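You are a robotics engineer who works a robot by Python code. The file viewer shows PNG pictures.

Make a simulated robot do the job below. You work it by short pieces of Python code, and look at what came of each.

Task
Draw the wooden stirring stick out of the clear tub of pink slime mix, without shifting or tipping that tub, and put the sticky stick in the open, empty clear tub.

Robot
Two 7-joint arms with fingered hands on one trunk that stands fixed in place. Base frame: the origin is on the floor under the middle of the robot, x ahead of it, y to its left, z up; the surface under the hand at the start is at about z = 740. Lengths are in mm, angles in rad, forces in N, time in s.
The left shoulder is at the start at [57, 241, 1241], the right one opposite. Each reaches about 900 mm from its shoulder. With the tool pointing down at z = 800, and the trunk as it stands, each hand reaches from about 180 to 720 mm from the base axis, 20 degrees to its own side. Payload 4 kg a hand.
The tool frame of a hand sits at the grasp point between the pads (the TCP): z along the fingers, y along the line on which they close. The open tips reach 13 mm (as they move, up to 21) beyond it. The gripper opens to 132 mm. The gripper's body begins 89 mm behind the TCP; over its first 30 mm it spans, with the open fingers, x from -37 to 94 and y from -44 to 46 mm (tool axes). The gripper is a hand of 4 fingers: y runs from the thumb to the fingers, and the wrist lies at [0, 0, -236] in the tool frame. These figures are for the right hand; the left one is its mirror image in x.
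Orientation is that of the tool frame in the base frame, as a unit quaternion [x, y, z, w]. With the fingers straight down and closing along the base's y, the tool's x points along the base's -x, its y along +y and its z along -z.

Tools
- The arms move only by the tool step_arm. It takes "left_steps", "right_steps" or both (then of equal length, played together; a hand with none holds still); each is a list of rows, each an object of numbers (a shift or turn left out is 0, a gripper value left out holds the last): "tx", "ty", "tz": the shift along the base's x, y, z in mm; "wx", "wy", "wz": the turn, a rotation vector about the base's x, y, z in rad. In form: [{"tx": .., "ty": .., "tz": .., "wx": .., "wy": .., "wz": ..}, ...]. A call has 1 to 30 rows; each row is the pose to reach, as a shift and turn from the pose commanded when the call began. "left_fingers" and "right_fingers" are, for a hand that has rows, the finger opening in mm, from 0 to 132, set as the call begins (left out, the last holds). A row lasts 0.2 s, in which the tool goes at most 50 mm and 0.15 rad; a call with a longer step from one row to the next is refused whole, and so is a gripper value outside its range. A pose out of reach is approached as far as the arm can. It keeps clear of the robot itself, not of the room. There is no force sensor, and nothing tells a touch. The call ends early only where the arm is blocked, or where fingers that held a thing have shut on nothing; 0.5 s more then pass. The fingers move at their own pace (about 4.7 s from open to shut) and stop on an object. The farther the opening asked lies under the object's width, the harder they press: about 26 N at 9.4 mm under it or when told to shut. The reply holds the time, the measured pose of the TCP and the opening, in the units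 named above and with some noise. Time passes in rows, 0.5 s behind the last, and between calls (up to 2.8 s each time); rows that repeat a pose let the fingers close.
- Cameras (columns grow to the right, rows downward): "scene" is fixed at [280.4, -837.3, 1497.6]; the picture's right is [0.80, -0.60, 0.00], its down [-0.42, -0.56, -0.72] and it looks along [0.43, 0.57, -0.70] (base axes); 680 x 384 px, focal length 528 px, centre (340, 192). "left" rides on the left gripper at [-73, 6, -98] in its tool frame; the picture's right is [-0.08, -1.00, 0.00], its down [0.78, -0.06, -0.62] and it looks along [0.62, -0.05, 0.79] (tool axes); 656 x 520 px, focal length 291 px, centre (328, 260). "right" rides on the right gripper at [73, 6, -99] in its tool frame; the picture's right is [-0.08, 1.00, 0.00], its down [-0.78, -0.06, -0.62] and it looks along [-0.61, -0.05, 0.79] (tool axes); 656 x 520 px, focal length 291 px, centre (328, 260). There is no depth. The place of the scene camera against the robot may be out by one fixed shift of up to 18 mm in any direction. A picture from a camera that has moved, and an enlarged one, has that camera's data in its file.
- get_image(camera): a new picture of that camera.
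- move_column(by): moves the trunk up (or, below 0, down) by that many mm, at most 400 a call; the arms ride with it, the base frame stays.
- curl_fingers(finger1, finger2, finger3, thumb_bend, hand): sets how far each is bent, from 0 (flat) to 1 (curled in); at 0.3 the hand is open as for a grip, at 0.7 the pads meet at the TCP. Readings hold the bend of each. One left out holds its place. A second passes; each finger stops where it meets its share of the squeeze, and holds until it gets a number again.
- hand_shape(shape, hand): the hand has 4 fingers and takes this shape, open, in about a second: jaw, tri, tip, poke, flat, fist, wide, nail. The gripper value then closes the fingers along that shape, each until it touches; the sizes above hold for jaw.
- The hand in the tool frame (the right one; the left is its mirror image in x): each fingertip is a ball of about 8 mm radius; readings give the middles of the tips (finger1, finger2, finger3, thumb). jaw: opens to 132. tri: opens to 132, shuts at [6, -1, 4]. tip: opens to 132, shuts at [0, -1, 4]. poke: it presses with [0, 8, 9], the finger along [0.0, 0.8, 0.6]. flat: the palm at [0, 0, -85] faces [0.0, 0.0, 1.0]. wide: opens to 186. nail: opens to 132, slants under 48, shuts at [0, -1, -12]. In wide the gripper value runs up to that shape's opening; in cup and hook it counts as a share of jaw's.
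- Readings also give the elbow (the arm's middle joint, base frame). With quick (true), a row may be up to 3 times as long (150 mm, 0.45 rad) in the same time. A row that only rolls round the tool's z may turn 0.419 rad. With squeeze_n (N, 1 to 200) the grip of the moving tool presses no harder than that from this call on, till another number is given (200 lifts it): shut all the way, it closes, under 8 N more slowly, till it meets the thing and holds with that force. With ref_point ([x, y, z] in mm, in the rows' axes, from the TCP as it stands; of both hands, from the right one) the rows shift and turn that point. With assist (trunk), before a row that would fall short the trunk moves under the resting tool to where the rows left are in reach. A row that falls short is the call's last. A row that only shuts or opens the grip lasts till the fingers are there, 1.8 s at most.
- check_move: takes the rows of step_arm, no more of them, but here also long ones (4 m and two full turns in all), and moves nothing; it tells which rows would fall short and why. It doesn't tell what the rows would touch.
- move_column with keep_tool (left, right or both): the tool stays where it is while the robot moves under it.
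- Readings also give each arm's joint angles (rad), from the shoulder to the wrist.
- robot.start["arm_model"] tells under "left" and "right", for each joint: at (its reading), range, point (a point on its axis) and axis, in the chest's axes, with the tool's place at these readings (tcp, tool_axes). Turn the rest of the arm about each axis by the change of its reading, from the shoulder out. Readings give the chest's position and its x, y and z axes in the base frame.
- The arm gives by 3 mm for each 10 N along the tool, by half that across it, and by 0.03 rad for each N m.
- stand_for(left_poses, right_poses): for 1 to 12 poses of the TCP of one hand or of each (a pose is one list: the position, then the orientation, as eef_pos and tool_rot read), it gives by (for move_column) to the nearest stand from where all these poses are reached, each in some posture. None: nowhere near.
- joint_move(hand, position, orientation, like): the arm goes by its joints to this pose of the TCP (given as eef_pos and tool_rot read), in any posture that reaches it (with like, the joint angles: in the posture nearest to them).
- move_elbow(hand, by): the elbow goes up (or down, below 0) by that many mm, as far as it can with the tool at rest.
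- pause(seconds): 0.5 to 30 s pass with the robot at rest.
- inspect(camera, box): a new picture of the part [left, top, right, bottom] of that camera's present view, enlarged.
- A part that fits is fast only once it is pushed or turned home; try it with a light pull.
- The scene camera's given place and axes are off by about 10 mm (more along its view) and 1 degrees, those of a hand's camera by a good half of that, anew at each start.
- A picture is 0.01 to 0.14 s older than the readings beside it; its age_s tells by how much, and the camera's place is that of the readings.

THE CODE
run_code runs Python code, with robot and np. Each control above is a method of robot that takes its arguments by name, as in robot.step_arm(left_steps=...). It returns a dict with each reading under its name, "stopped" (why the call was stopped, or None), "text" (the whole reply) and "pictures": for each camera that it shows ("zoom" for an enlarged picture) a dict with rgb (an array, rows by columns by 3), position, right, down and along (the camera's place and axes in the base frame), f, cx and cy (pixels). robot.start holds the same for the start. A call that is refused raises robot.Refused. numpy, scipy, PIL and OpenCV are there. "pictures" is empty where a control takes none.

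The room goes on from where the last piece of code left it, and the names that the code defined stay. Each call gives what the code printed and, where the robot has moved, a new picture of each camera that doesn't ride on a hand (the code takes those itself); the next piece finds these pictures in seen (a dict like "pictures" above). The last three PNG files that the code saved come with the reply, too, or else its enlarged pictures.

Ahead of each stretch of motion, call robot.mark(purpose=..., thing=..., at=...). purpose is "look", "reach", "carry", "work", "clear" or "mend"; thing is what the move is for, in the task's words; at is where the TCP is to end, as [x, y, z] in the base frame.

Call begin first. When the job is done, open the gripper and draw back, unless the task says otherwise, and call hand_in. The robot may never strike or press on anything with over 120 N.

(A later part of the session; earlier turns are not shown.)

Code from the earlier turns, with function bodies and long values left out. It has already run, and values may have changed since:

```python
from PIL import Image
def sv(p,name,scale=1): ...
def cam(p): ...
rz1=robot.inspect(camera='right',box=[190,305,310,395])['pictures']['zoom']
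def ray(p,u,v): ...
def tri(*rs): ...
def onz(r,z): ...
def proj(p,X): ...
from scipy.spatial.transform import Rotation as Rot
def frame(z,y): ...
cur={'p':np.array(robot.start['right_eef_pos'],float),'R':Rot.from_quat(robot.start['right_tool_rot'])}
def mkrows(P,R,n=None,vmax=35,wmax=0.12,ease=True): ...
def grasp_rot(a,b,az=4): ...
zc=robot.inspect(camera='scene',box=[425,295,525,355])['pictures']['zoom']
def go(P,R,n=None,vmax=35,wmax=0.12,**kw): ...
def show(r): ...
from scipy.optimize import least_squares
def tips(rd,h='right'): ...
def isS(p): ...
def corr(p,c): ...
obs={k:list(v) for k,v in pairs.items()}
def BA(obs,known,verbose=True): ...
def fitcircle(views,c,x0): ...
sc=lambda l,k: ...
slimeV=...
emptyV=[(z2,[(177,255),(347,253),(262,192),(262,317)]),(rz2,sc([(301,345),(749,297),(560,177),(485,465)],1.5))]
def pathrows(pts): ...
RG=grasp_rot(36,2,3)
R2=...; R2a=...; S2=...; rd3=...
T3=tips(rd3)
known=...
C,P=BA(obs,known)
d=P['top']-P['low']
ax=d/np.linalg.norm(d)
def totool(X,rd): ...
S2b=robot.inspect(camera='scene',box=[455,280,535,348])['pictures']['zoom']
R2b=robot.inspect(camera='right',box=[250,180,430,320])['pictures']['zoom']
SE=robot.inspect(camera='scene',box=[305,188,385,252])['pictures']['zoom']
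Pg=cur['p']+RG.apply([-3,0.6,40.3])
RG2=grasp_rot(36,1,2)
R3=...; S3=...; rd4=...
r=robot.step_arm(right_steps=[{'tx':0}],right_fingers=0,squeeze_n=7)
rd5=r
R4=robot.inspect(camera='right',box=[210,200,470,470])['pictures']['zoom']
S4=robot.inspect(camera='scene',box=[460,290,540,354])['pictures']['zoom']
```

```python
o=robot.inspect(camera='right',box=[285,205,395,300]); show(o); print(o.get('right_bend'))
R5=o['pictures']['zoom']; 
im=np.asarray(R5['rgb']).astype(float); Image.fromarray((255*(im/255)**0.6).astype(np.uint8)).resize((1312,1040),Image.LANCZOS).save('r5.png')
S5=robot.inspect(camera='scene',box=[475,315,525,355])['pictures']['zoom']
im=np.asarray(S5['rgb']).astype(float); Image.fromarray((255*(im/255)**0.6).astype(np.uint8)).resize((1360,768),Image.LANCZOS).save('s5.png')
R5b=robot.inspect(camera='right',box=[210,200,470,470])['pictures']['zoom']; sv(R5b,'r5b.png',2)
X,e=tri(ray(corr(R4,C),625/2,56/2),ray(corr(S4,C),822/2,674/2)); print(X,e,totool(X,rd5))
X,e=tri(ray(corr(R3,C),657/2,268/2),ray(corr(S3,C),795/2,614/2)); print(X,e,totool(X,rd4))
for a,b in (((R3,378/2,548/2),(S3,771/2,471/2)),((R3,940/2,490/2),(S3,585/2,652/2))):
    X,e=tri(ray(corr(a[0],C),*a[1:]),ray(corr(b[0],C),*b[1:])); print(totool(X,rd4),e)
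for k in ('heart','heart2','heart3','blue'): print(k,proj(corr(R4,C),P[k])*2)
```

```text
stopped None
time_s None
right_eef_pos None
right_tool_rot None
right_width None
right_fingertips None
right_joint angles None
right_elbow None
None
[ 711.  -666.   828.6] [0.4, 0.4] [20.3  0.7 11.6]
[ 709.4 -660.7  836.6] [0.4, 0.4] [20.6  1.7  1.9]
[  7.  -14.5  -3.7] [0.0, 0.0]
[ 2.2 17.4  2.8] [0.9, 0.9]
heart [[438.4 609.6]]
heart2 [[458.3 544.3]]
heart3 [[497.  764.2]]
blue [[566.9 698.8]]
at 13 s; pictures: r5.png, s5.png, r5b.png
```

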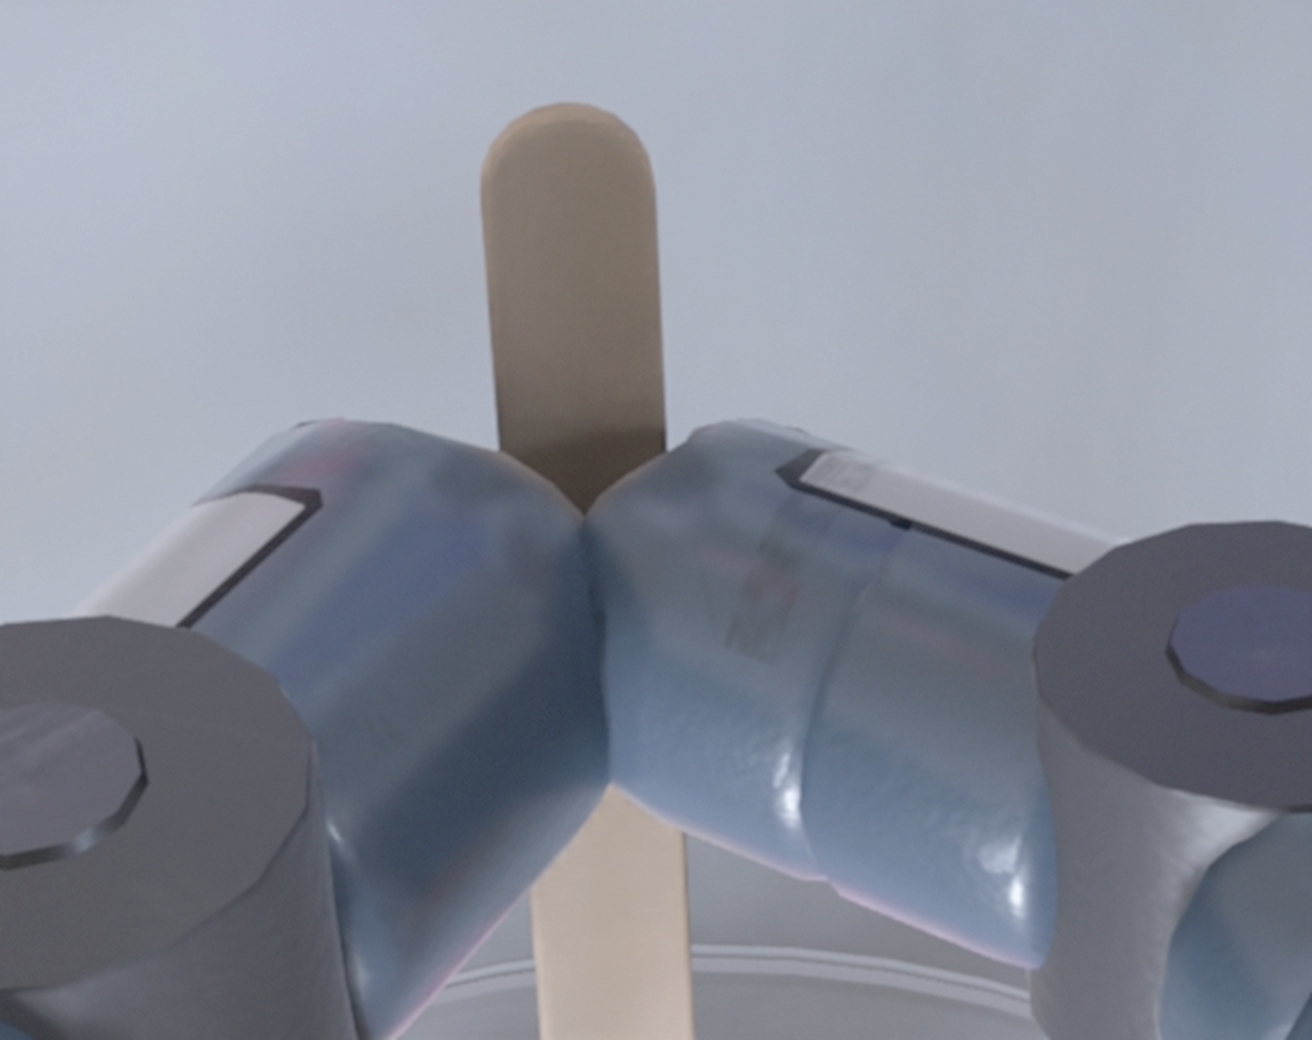

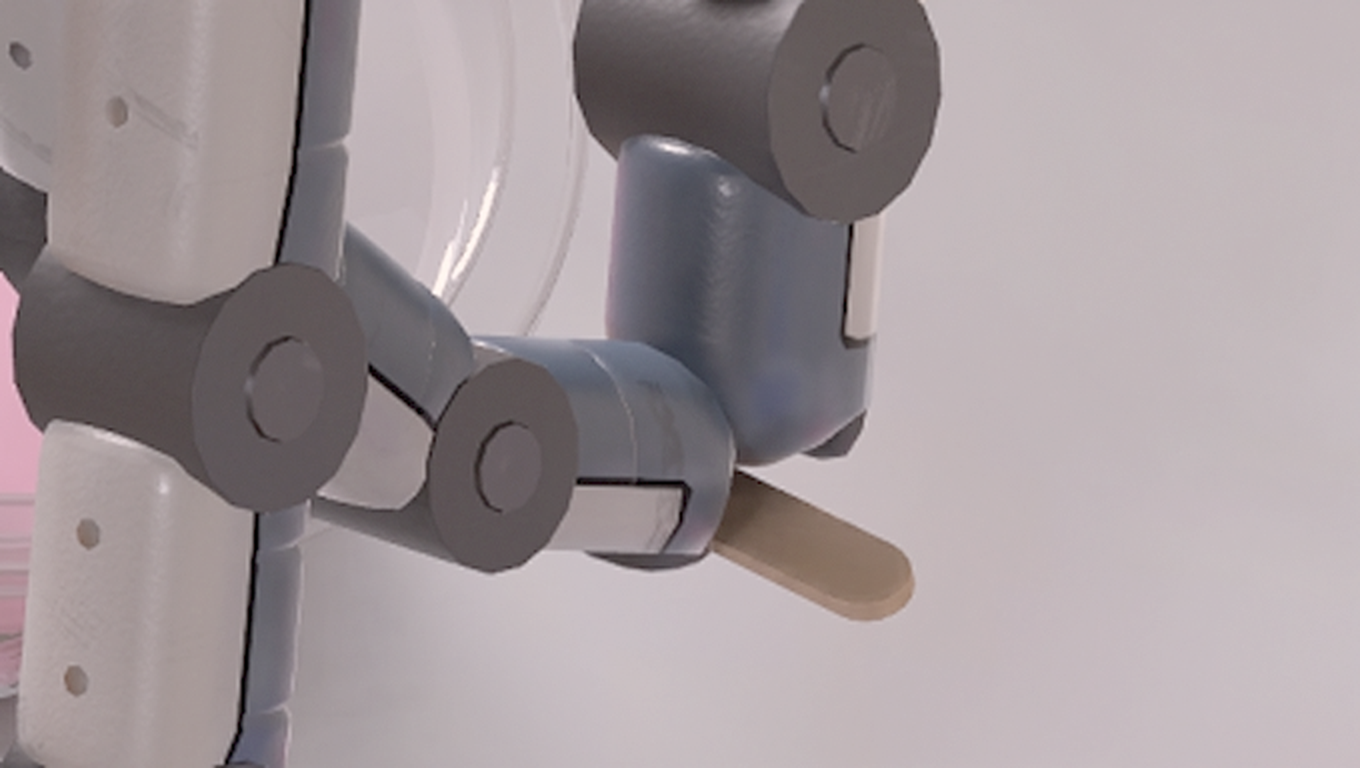

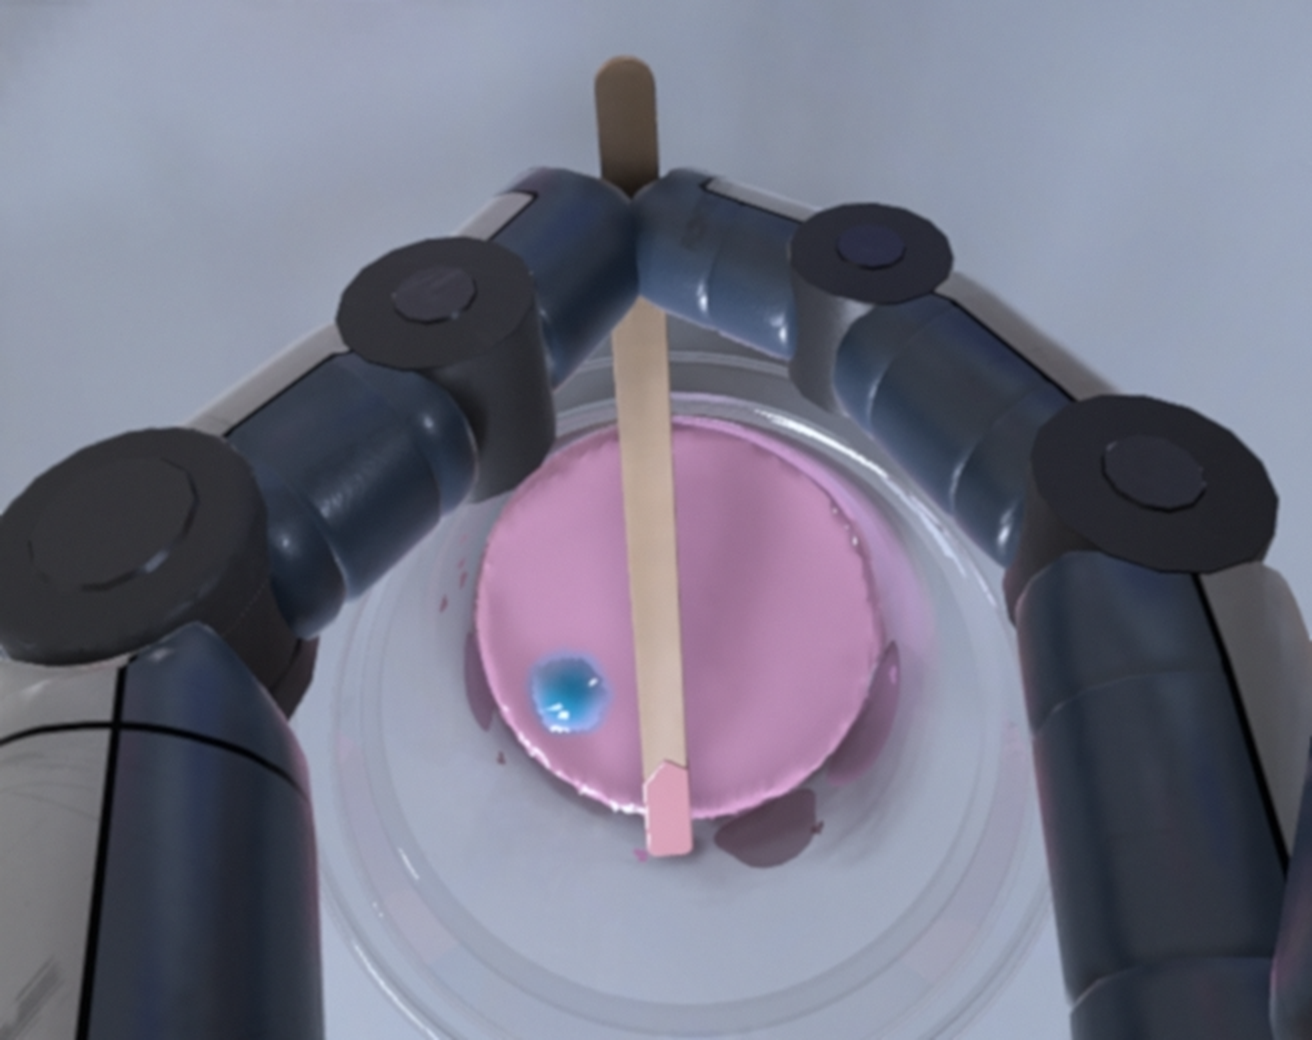

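```python
def T2(a,b,rd):
    X,e=tri(ray(corr(a[0],C),a[1]/2,a[2]/2),ray(corr(b[0],C),b[1]/2,b[2]/2)); return totool(X,rd),e
print('thumb cap open',T2((R3,105,650),(S3,837,326),rd4))
print('thumb cap shut',T2((R4,433,294),(S4,791,360),rd5))
print('finger cap shut',T2((R4,871,246),(S4,572,591),rd5))
print('thumb cap2 shut',T2((R4,113,523),(S4,846,86),rd5))
def fitball(views,x0,rd):
    rs=[ray(corr(p,C),u/2,v/2) for p,pts in views for u,v in pts]
    s=least_squares(lambda x:[np.linalg.norm(np.cross(x[:3]-o,d))-x[3] for o,d in rs],np.r_[x0,8.5])
    return totool(s.x[:3],rd),round(s.x[3],1),np.abs(s.fun).max().round(2)
T4=tips(rd4)
print('thumb',fitball([(R3,[(330,399),(415,416),(470,455),(500,500),(514,565),(508,610)]),(S3,[(689,470),(695,502),(720,535),(775,553),(815,542),(853,490)])],T4[3],rd4))
print('finger',fitball([(R3,[(965,362),(900,390),(865,415),(838,455),(826,510),(836,560),(865,600)]),(S3,[(590,583),(625,596),(648,622),(656,660),(648,698)])],T4[1],rd4))
print('width',(719-596)/2*np.dot(P['top']-corr(R3,C)['position'],corr(R3,C)['along'])/R3['f'])
from PIL import ImageDraw
def overlay(p,pts,name,k=2):
    im=Image.fromarray(np.asarray(p['rgb']).astype(np.uint8)); im=im.resize((im.width*k,im.height*k),Image.LANCZOS); D=ImageDraw.Draw(im); pc=corr(p,C)
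    for X,rad in pts:
        u,v=proj(pc,X)[0]*k; rr=rad*k*p['f']/np.dot(X-pc['position'],pc['along']); D.ellipse([u-rr,v-rr,u+rr,v+rr],outline=(0,255,0)); D.ellipse([u-2,v-2,u+2,v+2],fill=(255,0,0))
    im.save(name)
overlay(R3,[(T4[3],9),(T4[1],8)],'o1.png');overlay(S3,[(T4[3],9),(T4[1],8)],'o2.png')
```

```text
thumb cap open (array([ 14.7, -25.1, -19.7]), [0.1, 0.1])
thumb cap shut (array([ 13.8, -17.5, -19.2]), [0.2, 0.2])
finger cap shut (array([ 10.9,  23.6, -12.9]), [0.2, 0.2])
thumb cap2 shut (array([ 18.4, -36. , -47.2]), [0.3, 0.3])
thumb (array([  3.5, -17.3,  -0.8]), np.float64(9.7), np.float64(0.19))
finger (array([ 3. , 18.8,  1.2]), np.float64(8.3), np.float64(0.28))
width 6.583003766287162
at 13 s; pictures: o1.png, o2.png
```

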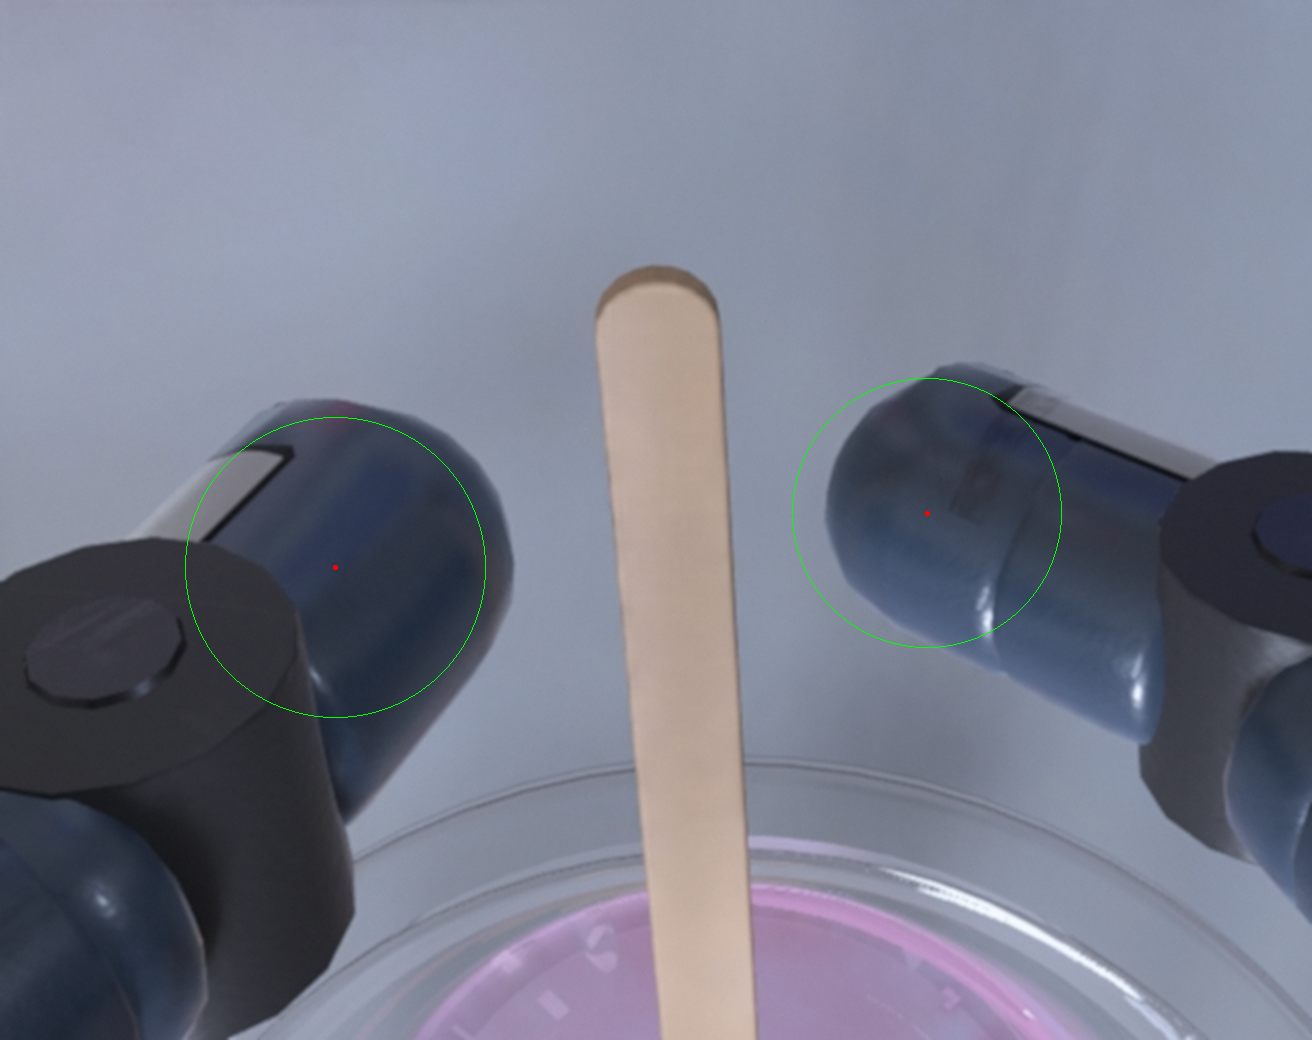

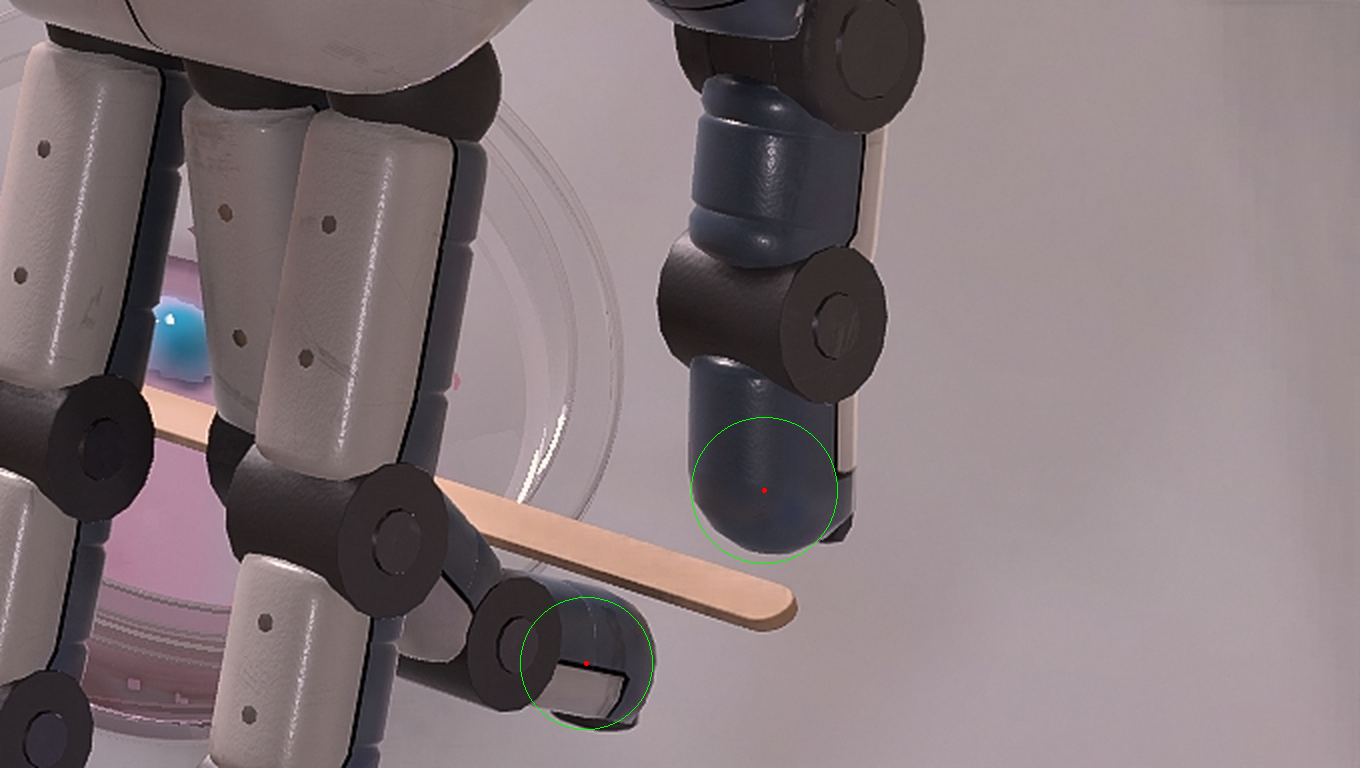

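```python
Pg2=cur['p']+RG2.apply([0,0,3.0])
robot.mark(purpose='mend',thing='wooden stirring stick',at=[float(v) for v in Pg2])
p0=cur['p'].copy()
rows=pathrows([(p0,RG2),(p0,RG2),(p0,RG2),((p0+Pg2)/2,RG2),(Pg2,RG2)])
r=robot.step_arm(right_steps=rows,right_fingers=15); cur['p']=Pg2; show(r); rd6=r
R6=robot.inspect(camera='right',box=[260,190,410,330])['pictures']['zoom']; sv(R6,'r6.png',2)
S6=robot.inspect(camera='scene',box=[460,290,540,354])['pictures']['zoom']; sv(S6,'s6.png',2)
R6b=robot.inspect(camera='right',box=[210,200,470,470])['pictures']['zoom']; sv(R6b,'r6b.png',2)
```

```text
stopped None
time_s 15.0
right_eef_pos [710.0, -644.4, 823.8]
right_tool_rot [0.686, -0.657, 0.229, 0.211]
right_width 15.0
right_fingertips [[22.9, 103.6, -12.8], [0.0, 14.9, 4.6], [-23.1, 102.9, -13.1], [-0.2, -17.2, 2.6]]
right_joint angles [1.986, 0.066, -1.122, 0.857, -2.44, 0.82, -0.637]
right_elbow [478.2, -293.3, 1094.2]
at 15 s; pictures: scene, r6.png, s6.png, r6b.png
```

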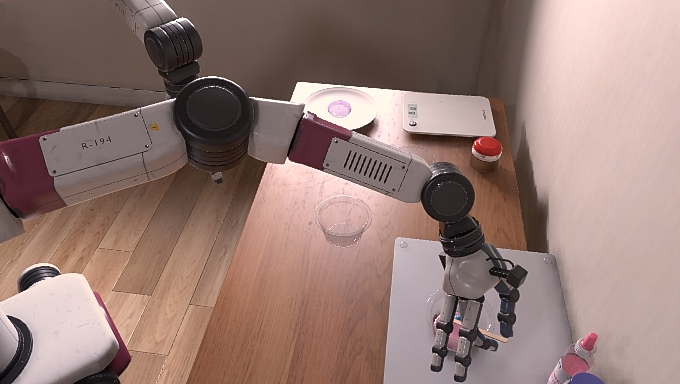

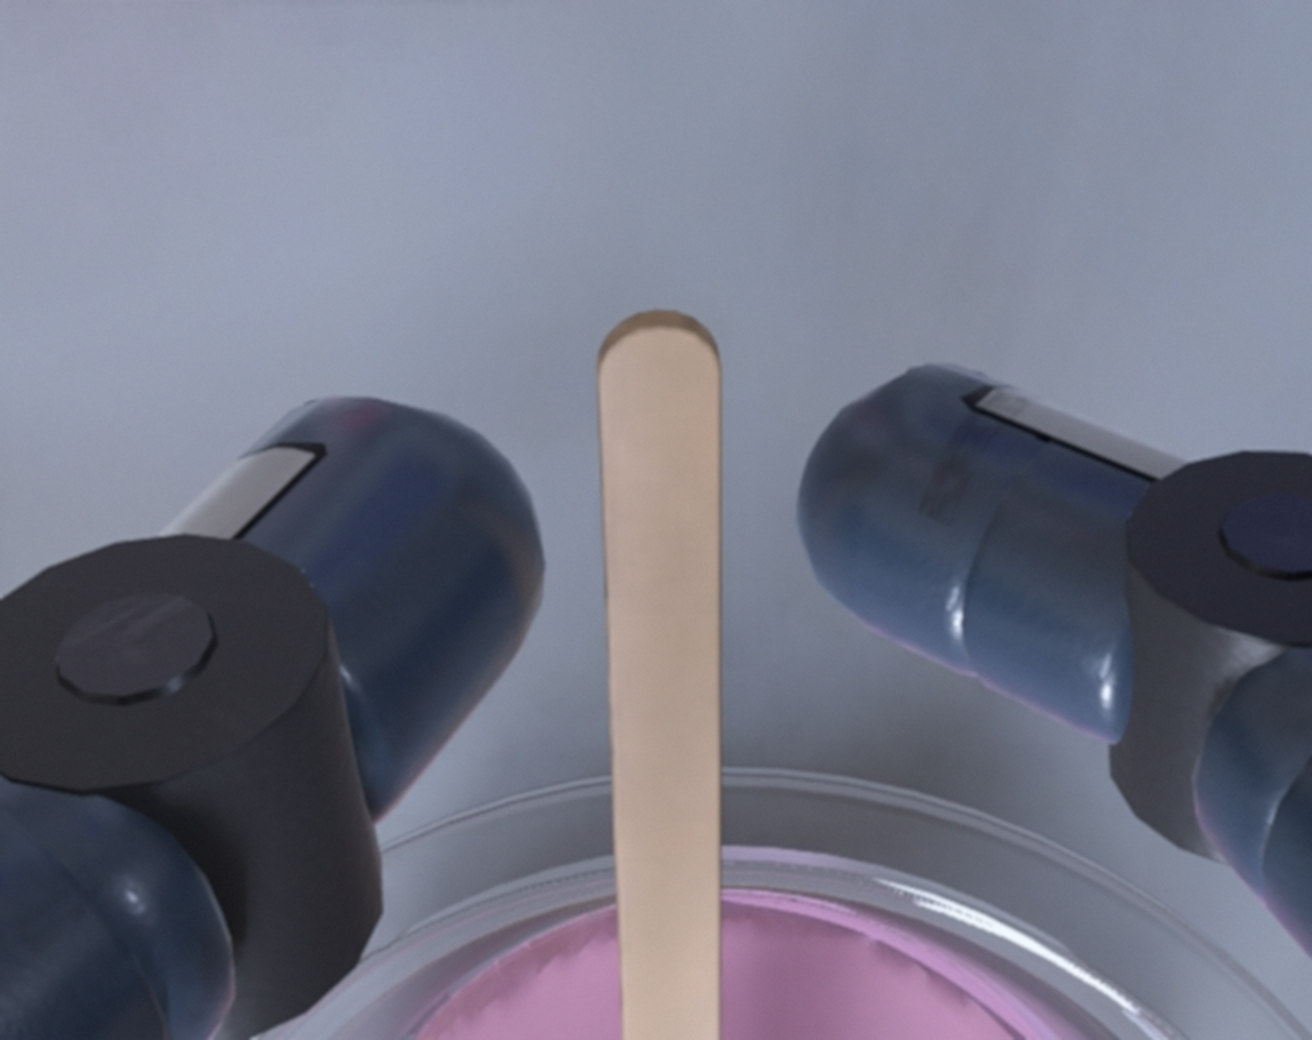

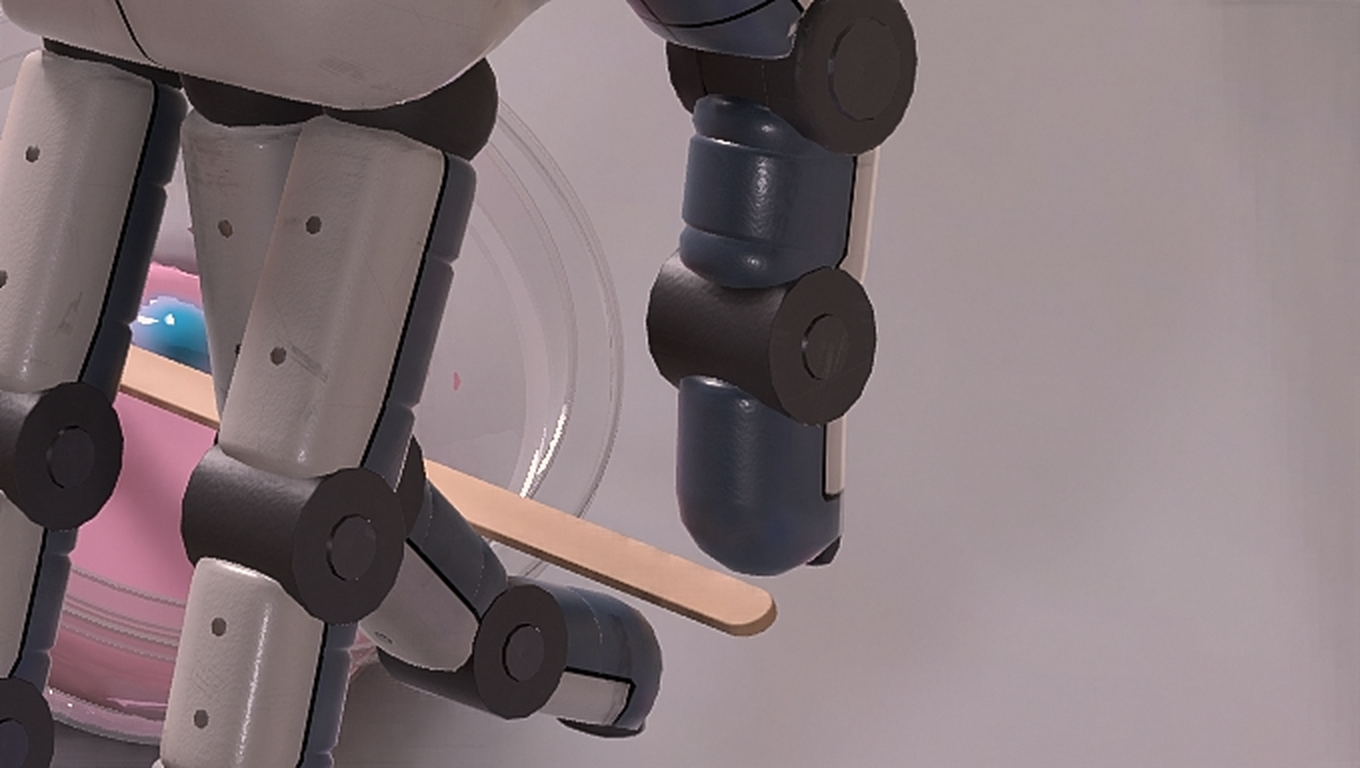

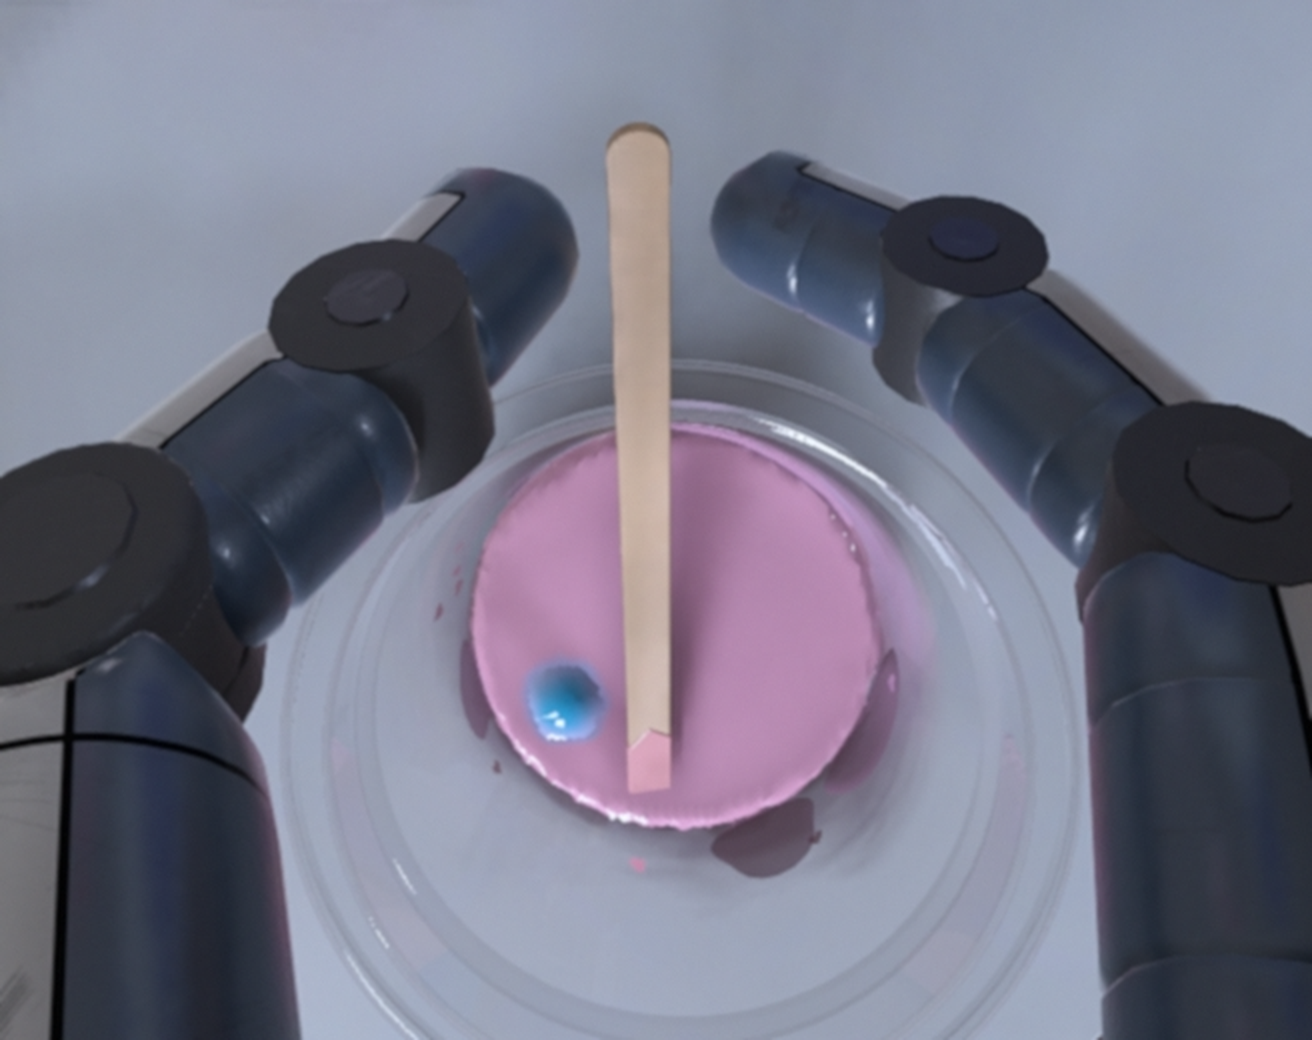

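```python
print('top',T2((R6,659,312),(S6,774,619),rd6))
T6=tips(rd6)
print('thumb',fitball([(R6,[(360,396),(445,413),(500,452),(530,497),(545,563),(539,608)]),(S6,[(677,492),(683,524),(709,557),(764,575),(804,564),(842,512)])],T6[3],rd6))
print('finger',fitball([(R6,[(937,363),(872,391),(837,416),(810,456),(798,511),(808,561),(837,601)]),(S6,[(596,591),(631,604),(654,630),(662,668),(654,706)])],T6[1],rd6))
def line3(a,b,rd):
    ns=[];os_=[]
    for p,p1,p2 in (a,b):
        o,d1=ray(corr(p,C),p1[0]/2,p1[1]/2);_,d2=ray(corr(p,C),p2[0]/2,p2[1]/2);n=np.cross(d1,d2);ns.append(n/np.linalg.norm(n));os_.append(o)
    dd=np.cross(*ns);dd/=np.linalg.norm(dd); dd*=np.sign(dd[2])
    X=np.linalg.solve(np.array([ns[0],ns[1],dd]),[ns[0]@os_[0],ns[1]@os_[1],dd@np.array(rd['right_eef_pos'])])
    return totool(X,rd),Rot.from_quat(rd['right_tool_rot']).inv().apply(dd)*100
print('now',line3((R6,(659,370),(671,1030)),(S6,(748,602),(500,513)),rd6))
print('before',line3((R3,(657,325),(708,1030)),(S3,(768,598),(500,519)),rd4))
```

```text
top (array([16.2,  0.2,  2.2]), [0.0, 0.0])
thumb (array([  1.3, -17.2,  -0. ]), np.float64(9.8), np.float64(0.38))
finger (array([ 0.7, 15.9,  2.5]), np.float64(8.5), np.float64(0.46))
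now (array([ 0.1, -0.8,  1.1]), array([99.8,  5.6, -0.6]))
before (array([0. , 1.5, 1.2]), array([100. ,   1.1,  -2.4]))
at 15 s; pictures: none, as the robot has not moved
```

```python
Pg3=cur['p']+RG2.apply([-2.5,0,2.3])
robot.mark(purpose='mend',thing='wooden stirring stick',at=[float(v) for v in Pg3])
r=robot.step_arm(right_steps=pathrows([(Pg3,RG2)])); cur['p']=Pg3; rd7=r
R7=robot.inspect(camera='right',box=[260,190,410,330])['pictures']['zoom']
S7=robot.inspect(camera='scene',box=[460,290,540,354])['pictures']['zoom']; sv(S7,'s7.png',2)
r=robot.step_arm(right_steps=[{'tx':0}],right_fingers=4,squeeze_n=4); show(r); rd8=r
R8=robot.inspect(camera='right',box=[210,200,470,470])['pictures']['zoom']; sv(R8,'r8.png',2)
S8=robot.inspect(camera='scene',box=[460,290,540,354])['pictures']['zoom']; sv(S8,'s8.png',2)
```

```text
stopped None
time_s 16.9
right_eef_pos [711.4, -642.6, 820.8]
right_tool_rot [0.686, -0.657, 0.229, 0.211]
right_width 3.5
right_fingertips [[22.6, 96.2, -7.1], [0.8, 8.3, 4.8], [-22.9, 100.0, -10.3], [0.7, -11.5, 3.2]]
right_joint angles [1.979, 0.066, -1.122, 0.852, -2.438, 0.82, -0.632]
right_elbow [478.5, -292.4, 1090.3]
at 17 s; pictures: scene, s7.png, r8.png, s8.png
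```

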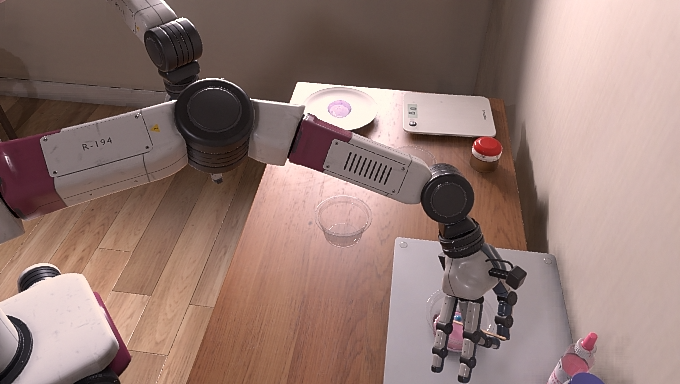

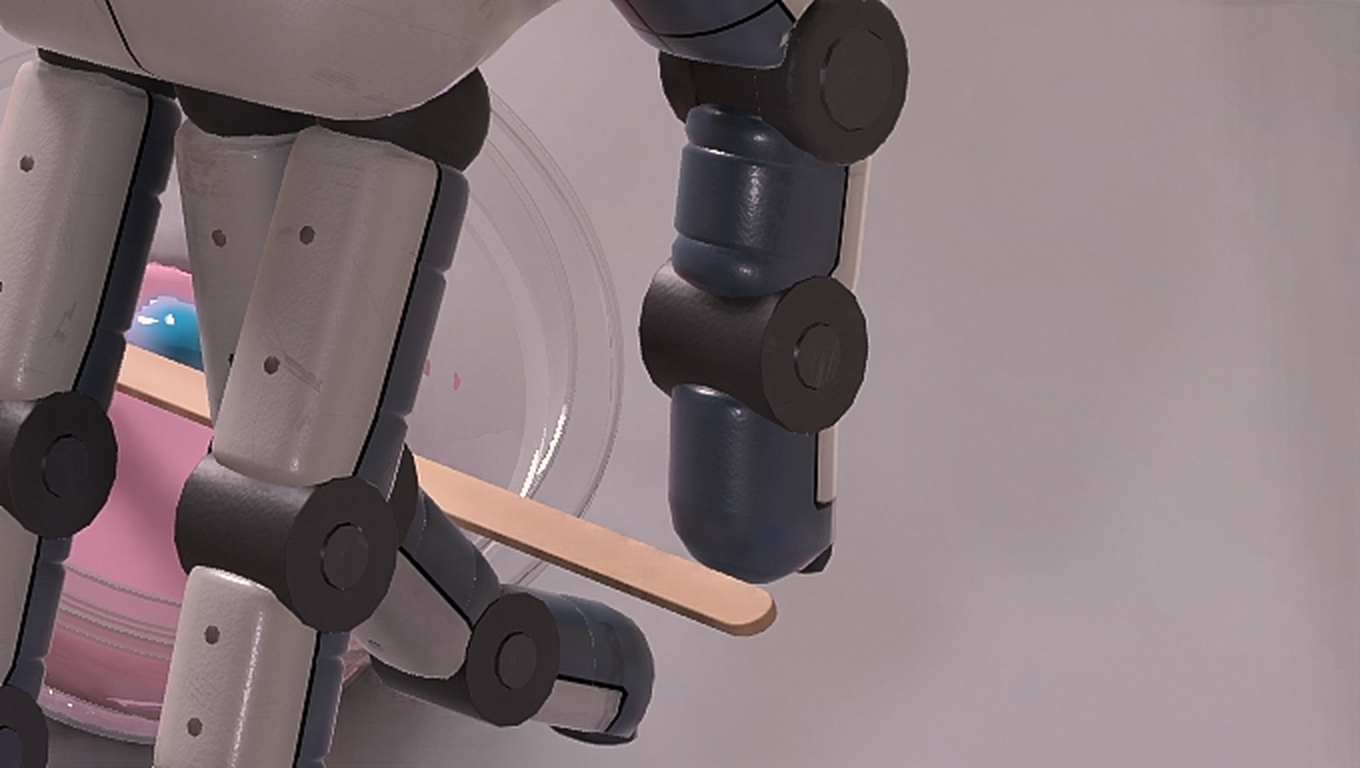

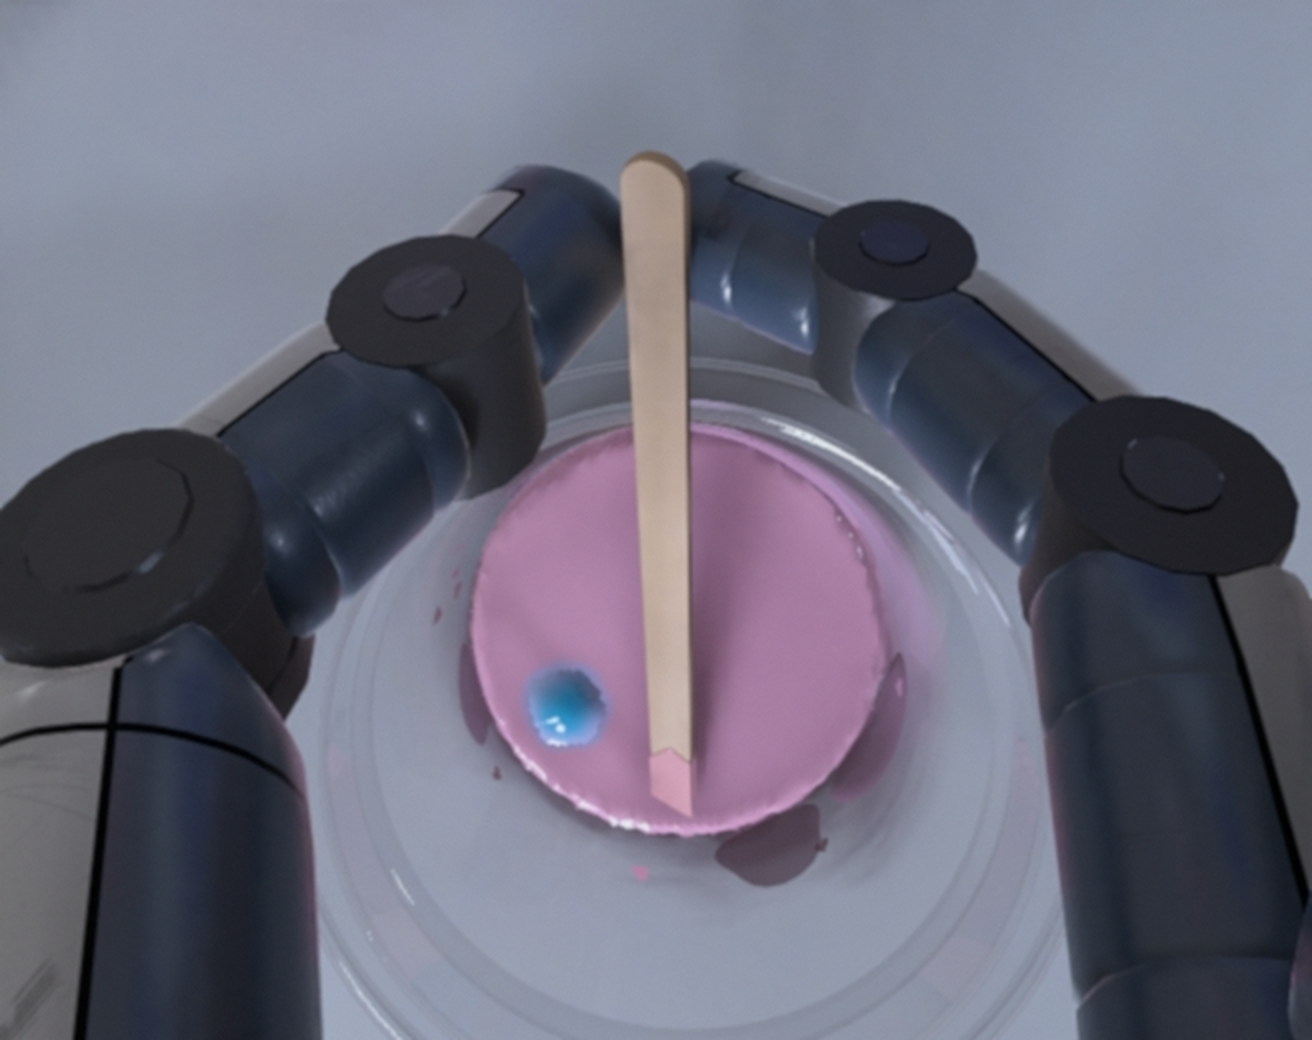

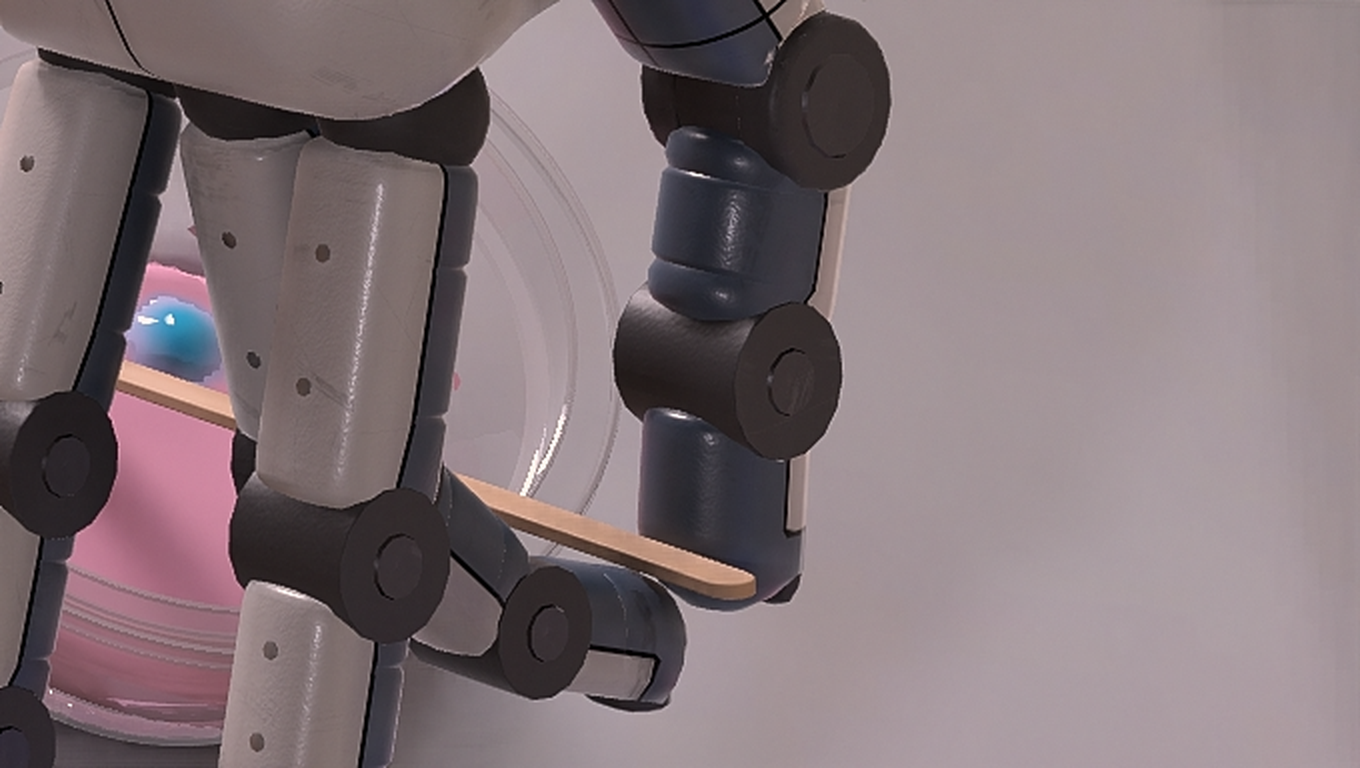

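```python
print('top',T2((R8,652,152),(S8,754,583),rd8))
print('line',line3((R8,(652,190),(668,740)),(S8,(728,574),(500,497)),rd8))
R9=robot.inspect(camera='right',box=[285,205,395,300])['pictures']['zoom']
def svg(p,name,g=0.6):
    im=np.asarray(p['rgb']).astype(float); Image.fromarray((255*(im/255)**g).astype(np.uint8)).resize((im.shape[1]*2,im.shape[0]*2),Image.LANCZOS).save(name)
svg(R9,'r9.png')
S9=robot.inspect(camera='scene',box=[475,315,525,355])['pictures']['zoom']; svg(S9,'s9.png')
S9b=robot.inspect(camera='scene',box=[460,290,540,354])['pictures']['zoom']; sv(S9b,'s9b.png',2)
```

```text
top (array([19.7,  3.1, -5.6]), [0.2, 0.2])
line (array([-0.1,  2.3, -5.4]), array([99.9,  4. , -0.7]))
at 17 s; pictures: r9.png, s9.png, s9b.png
```

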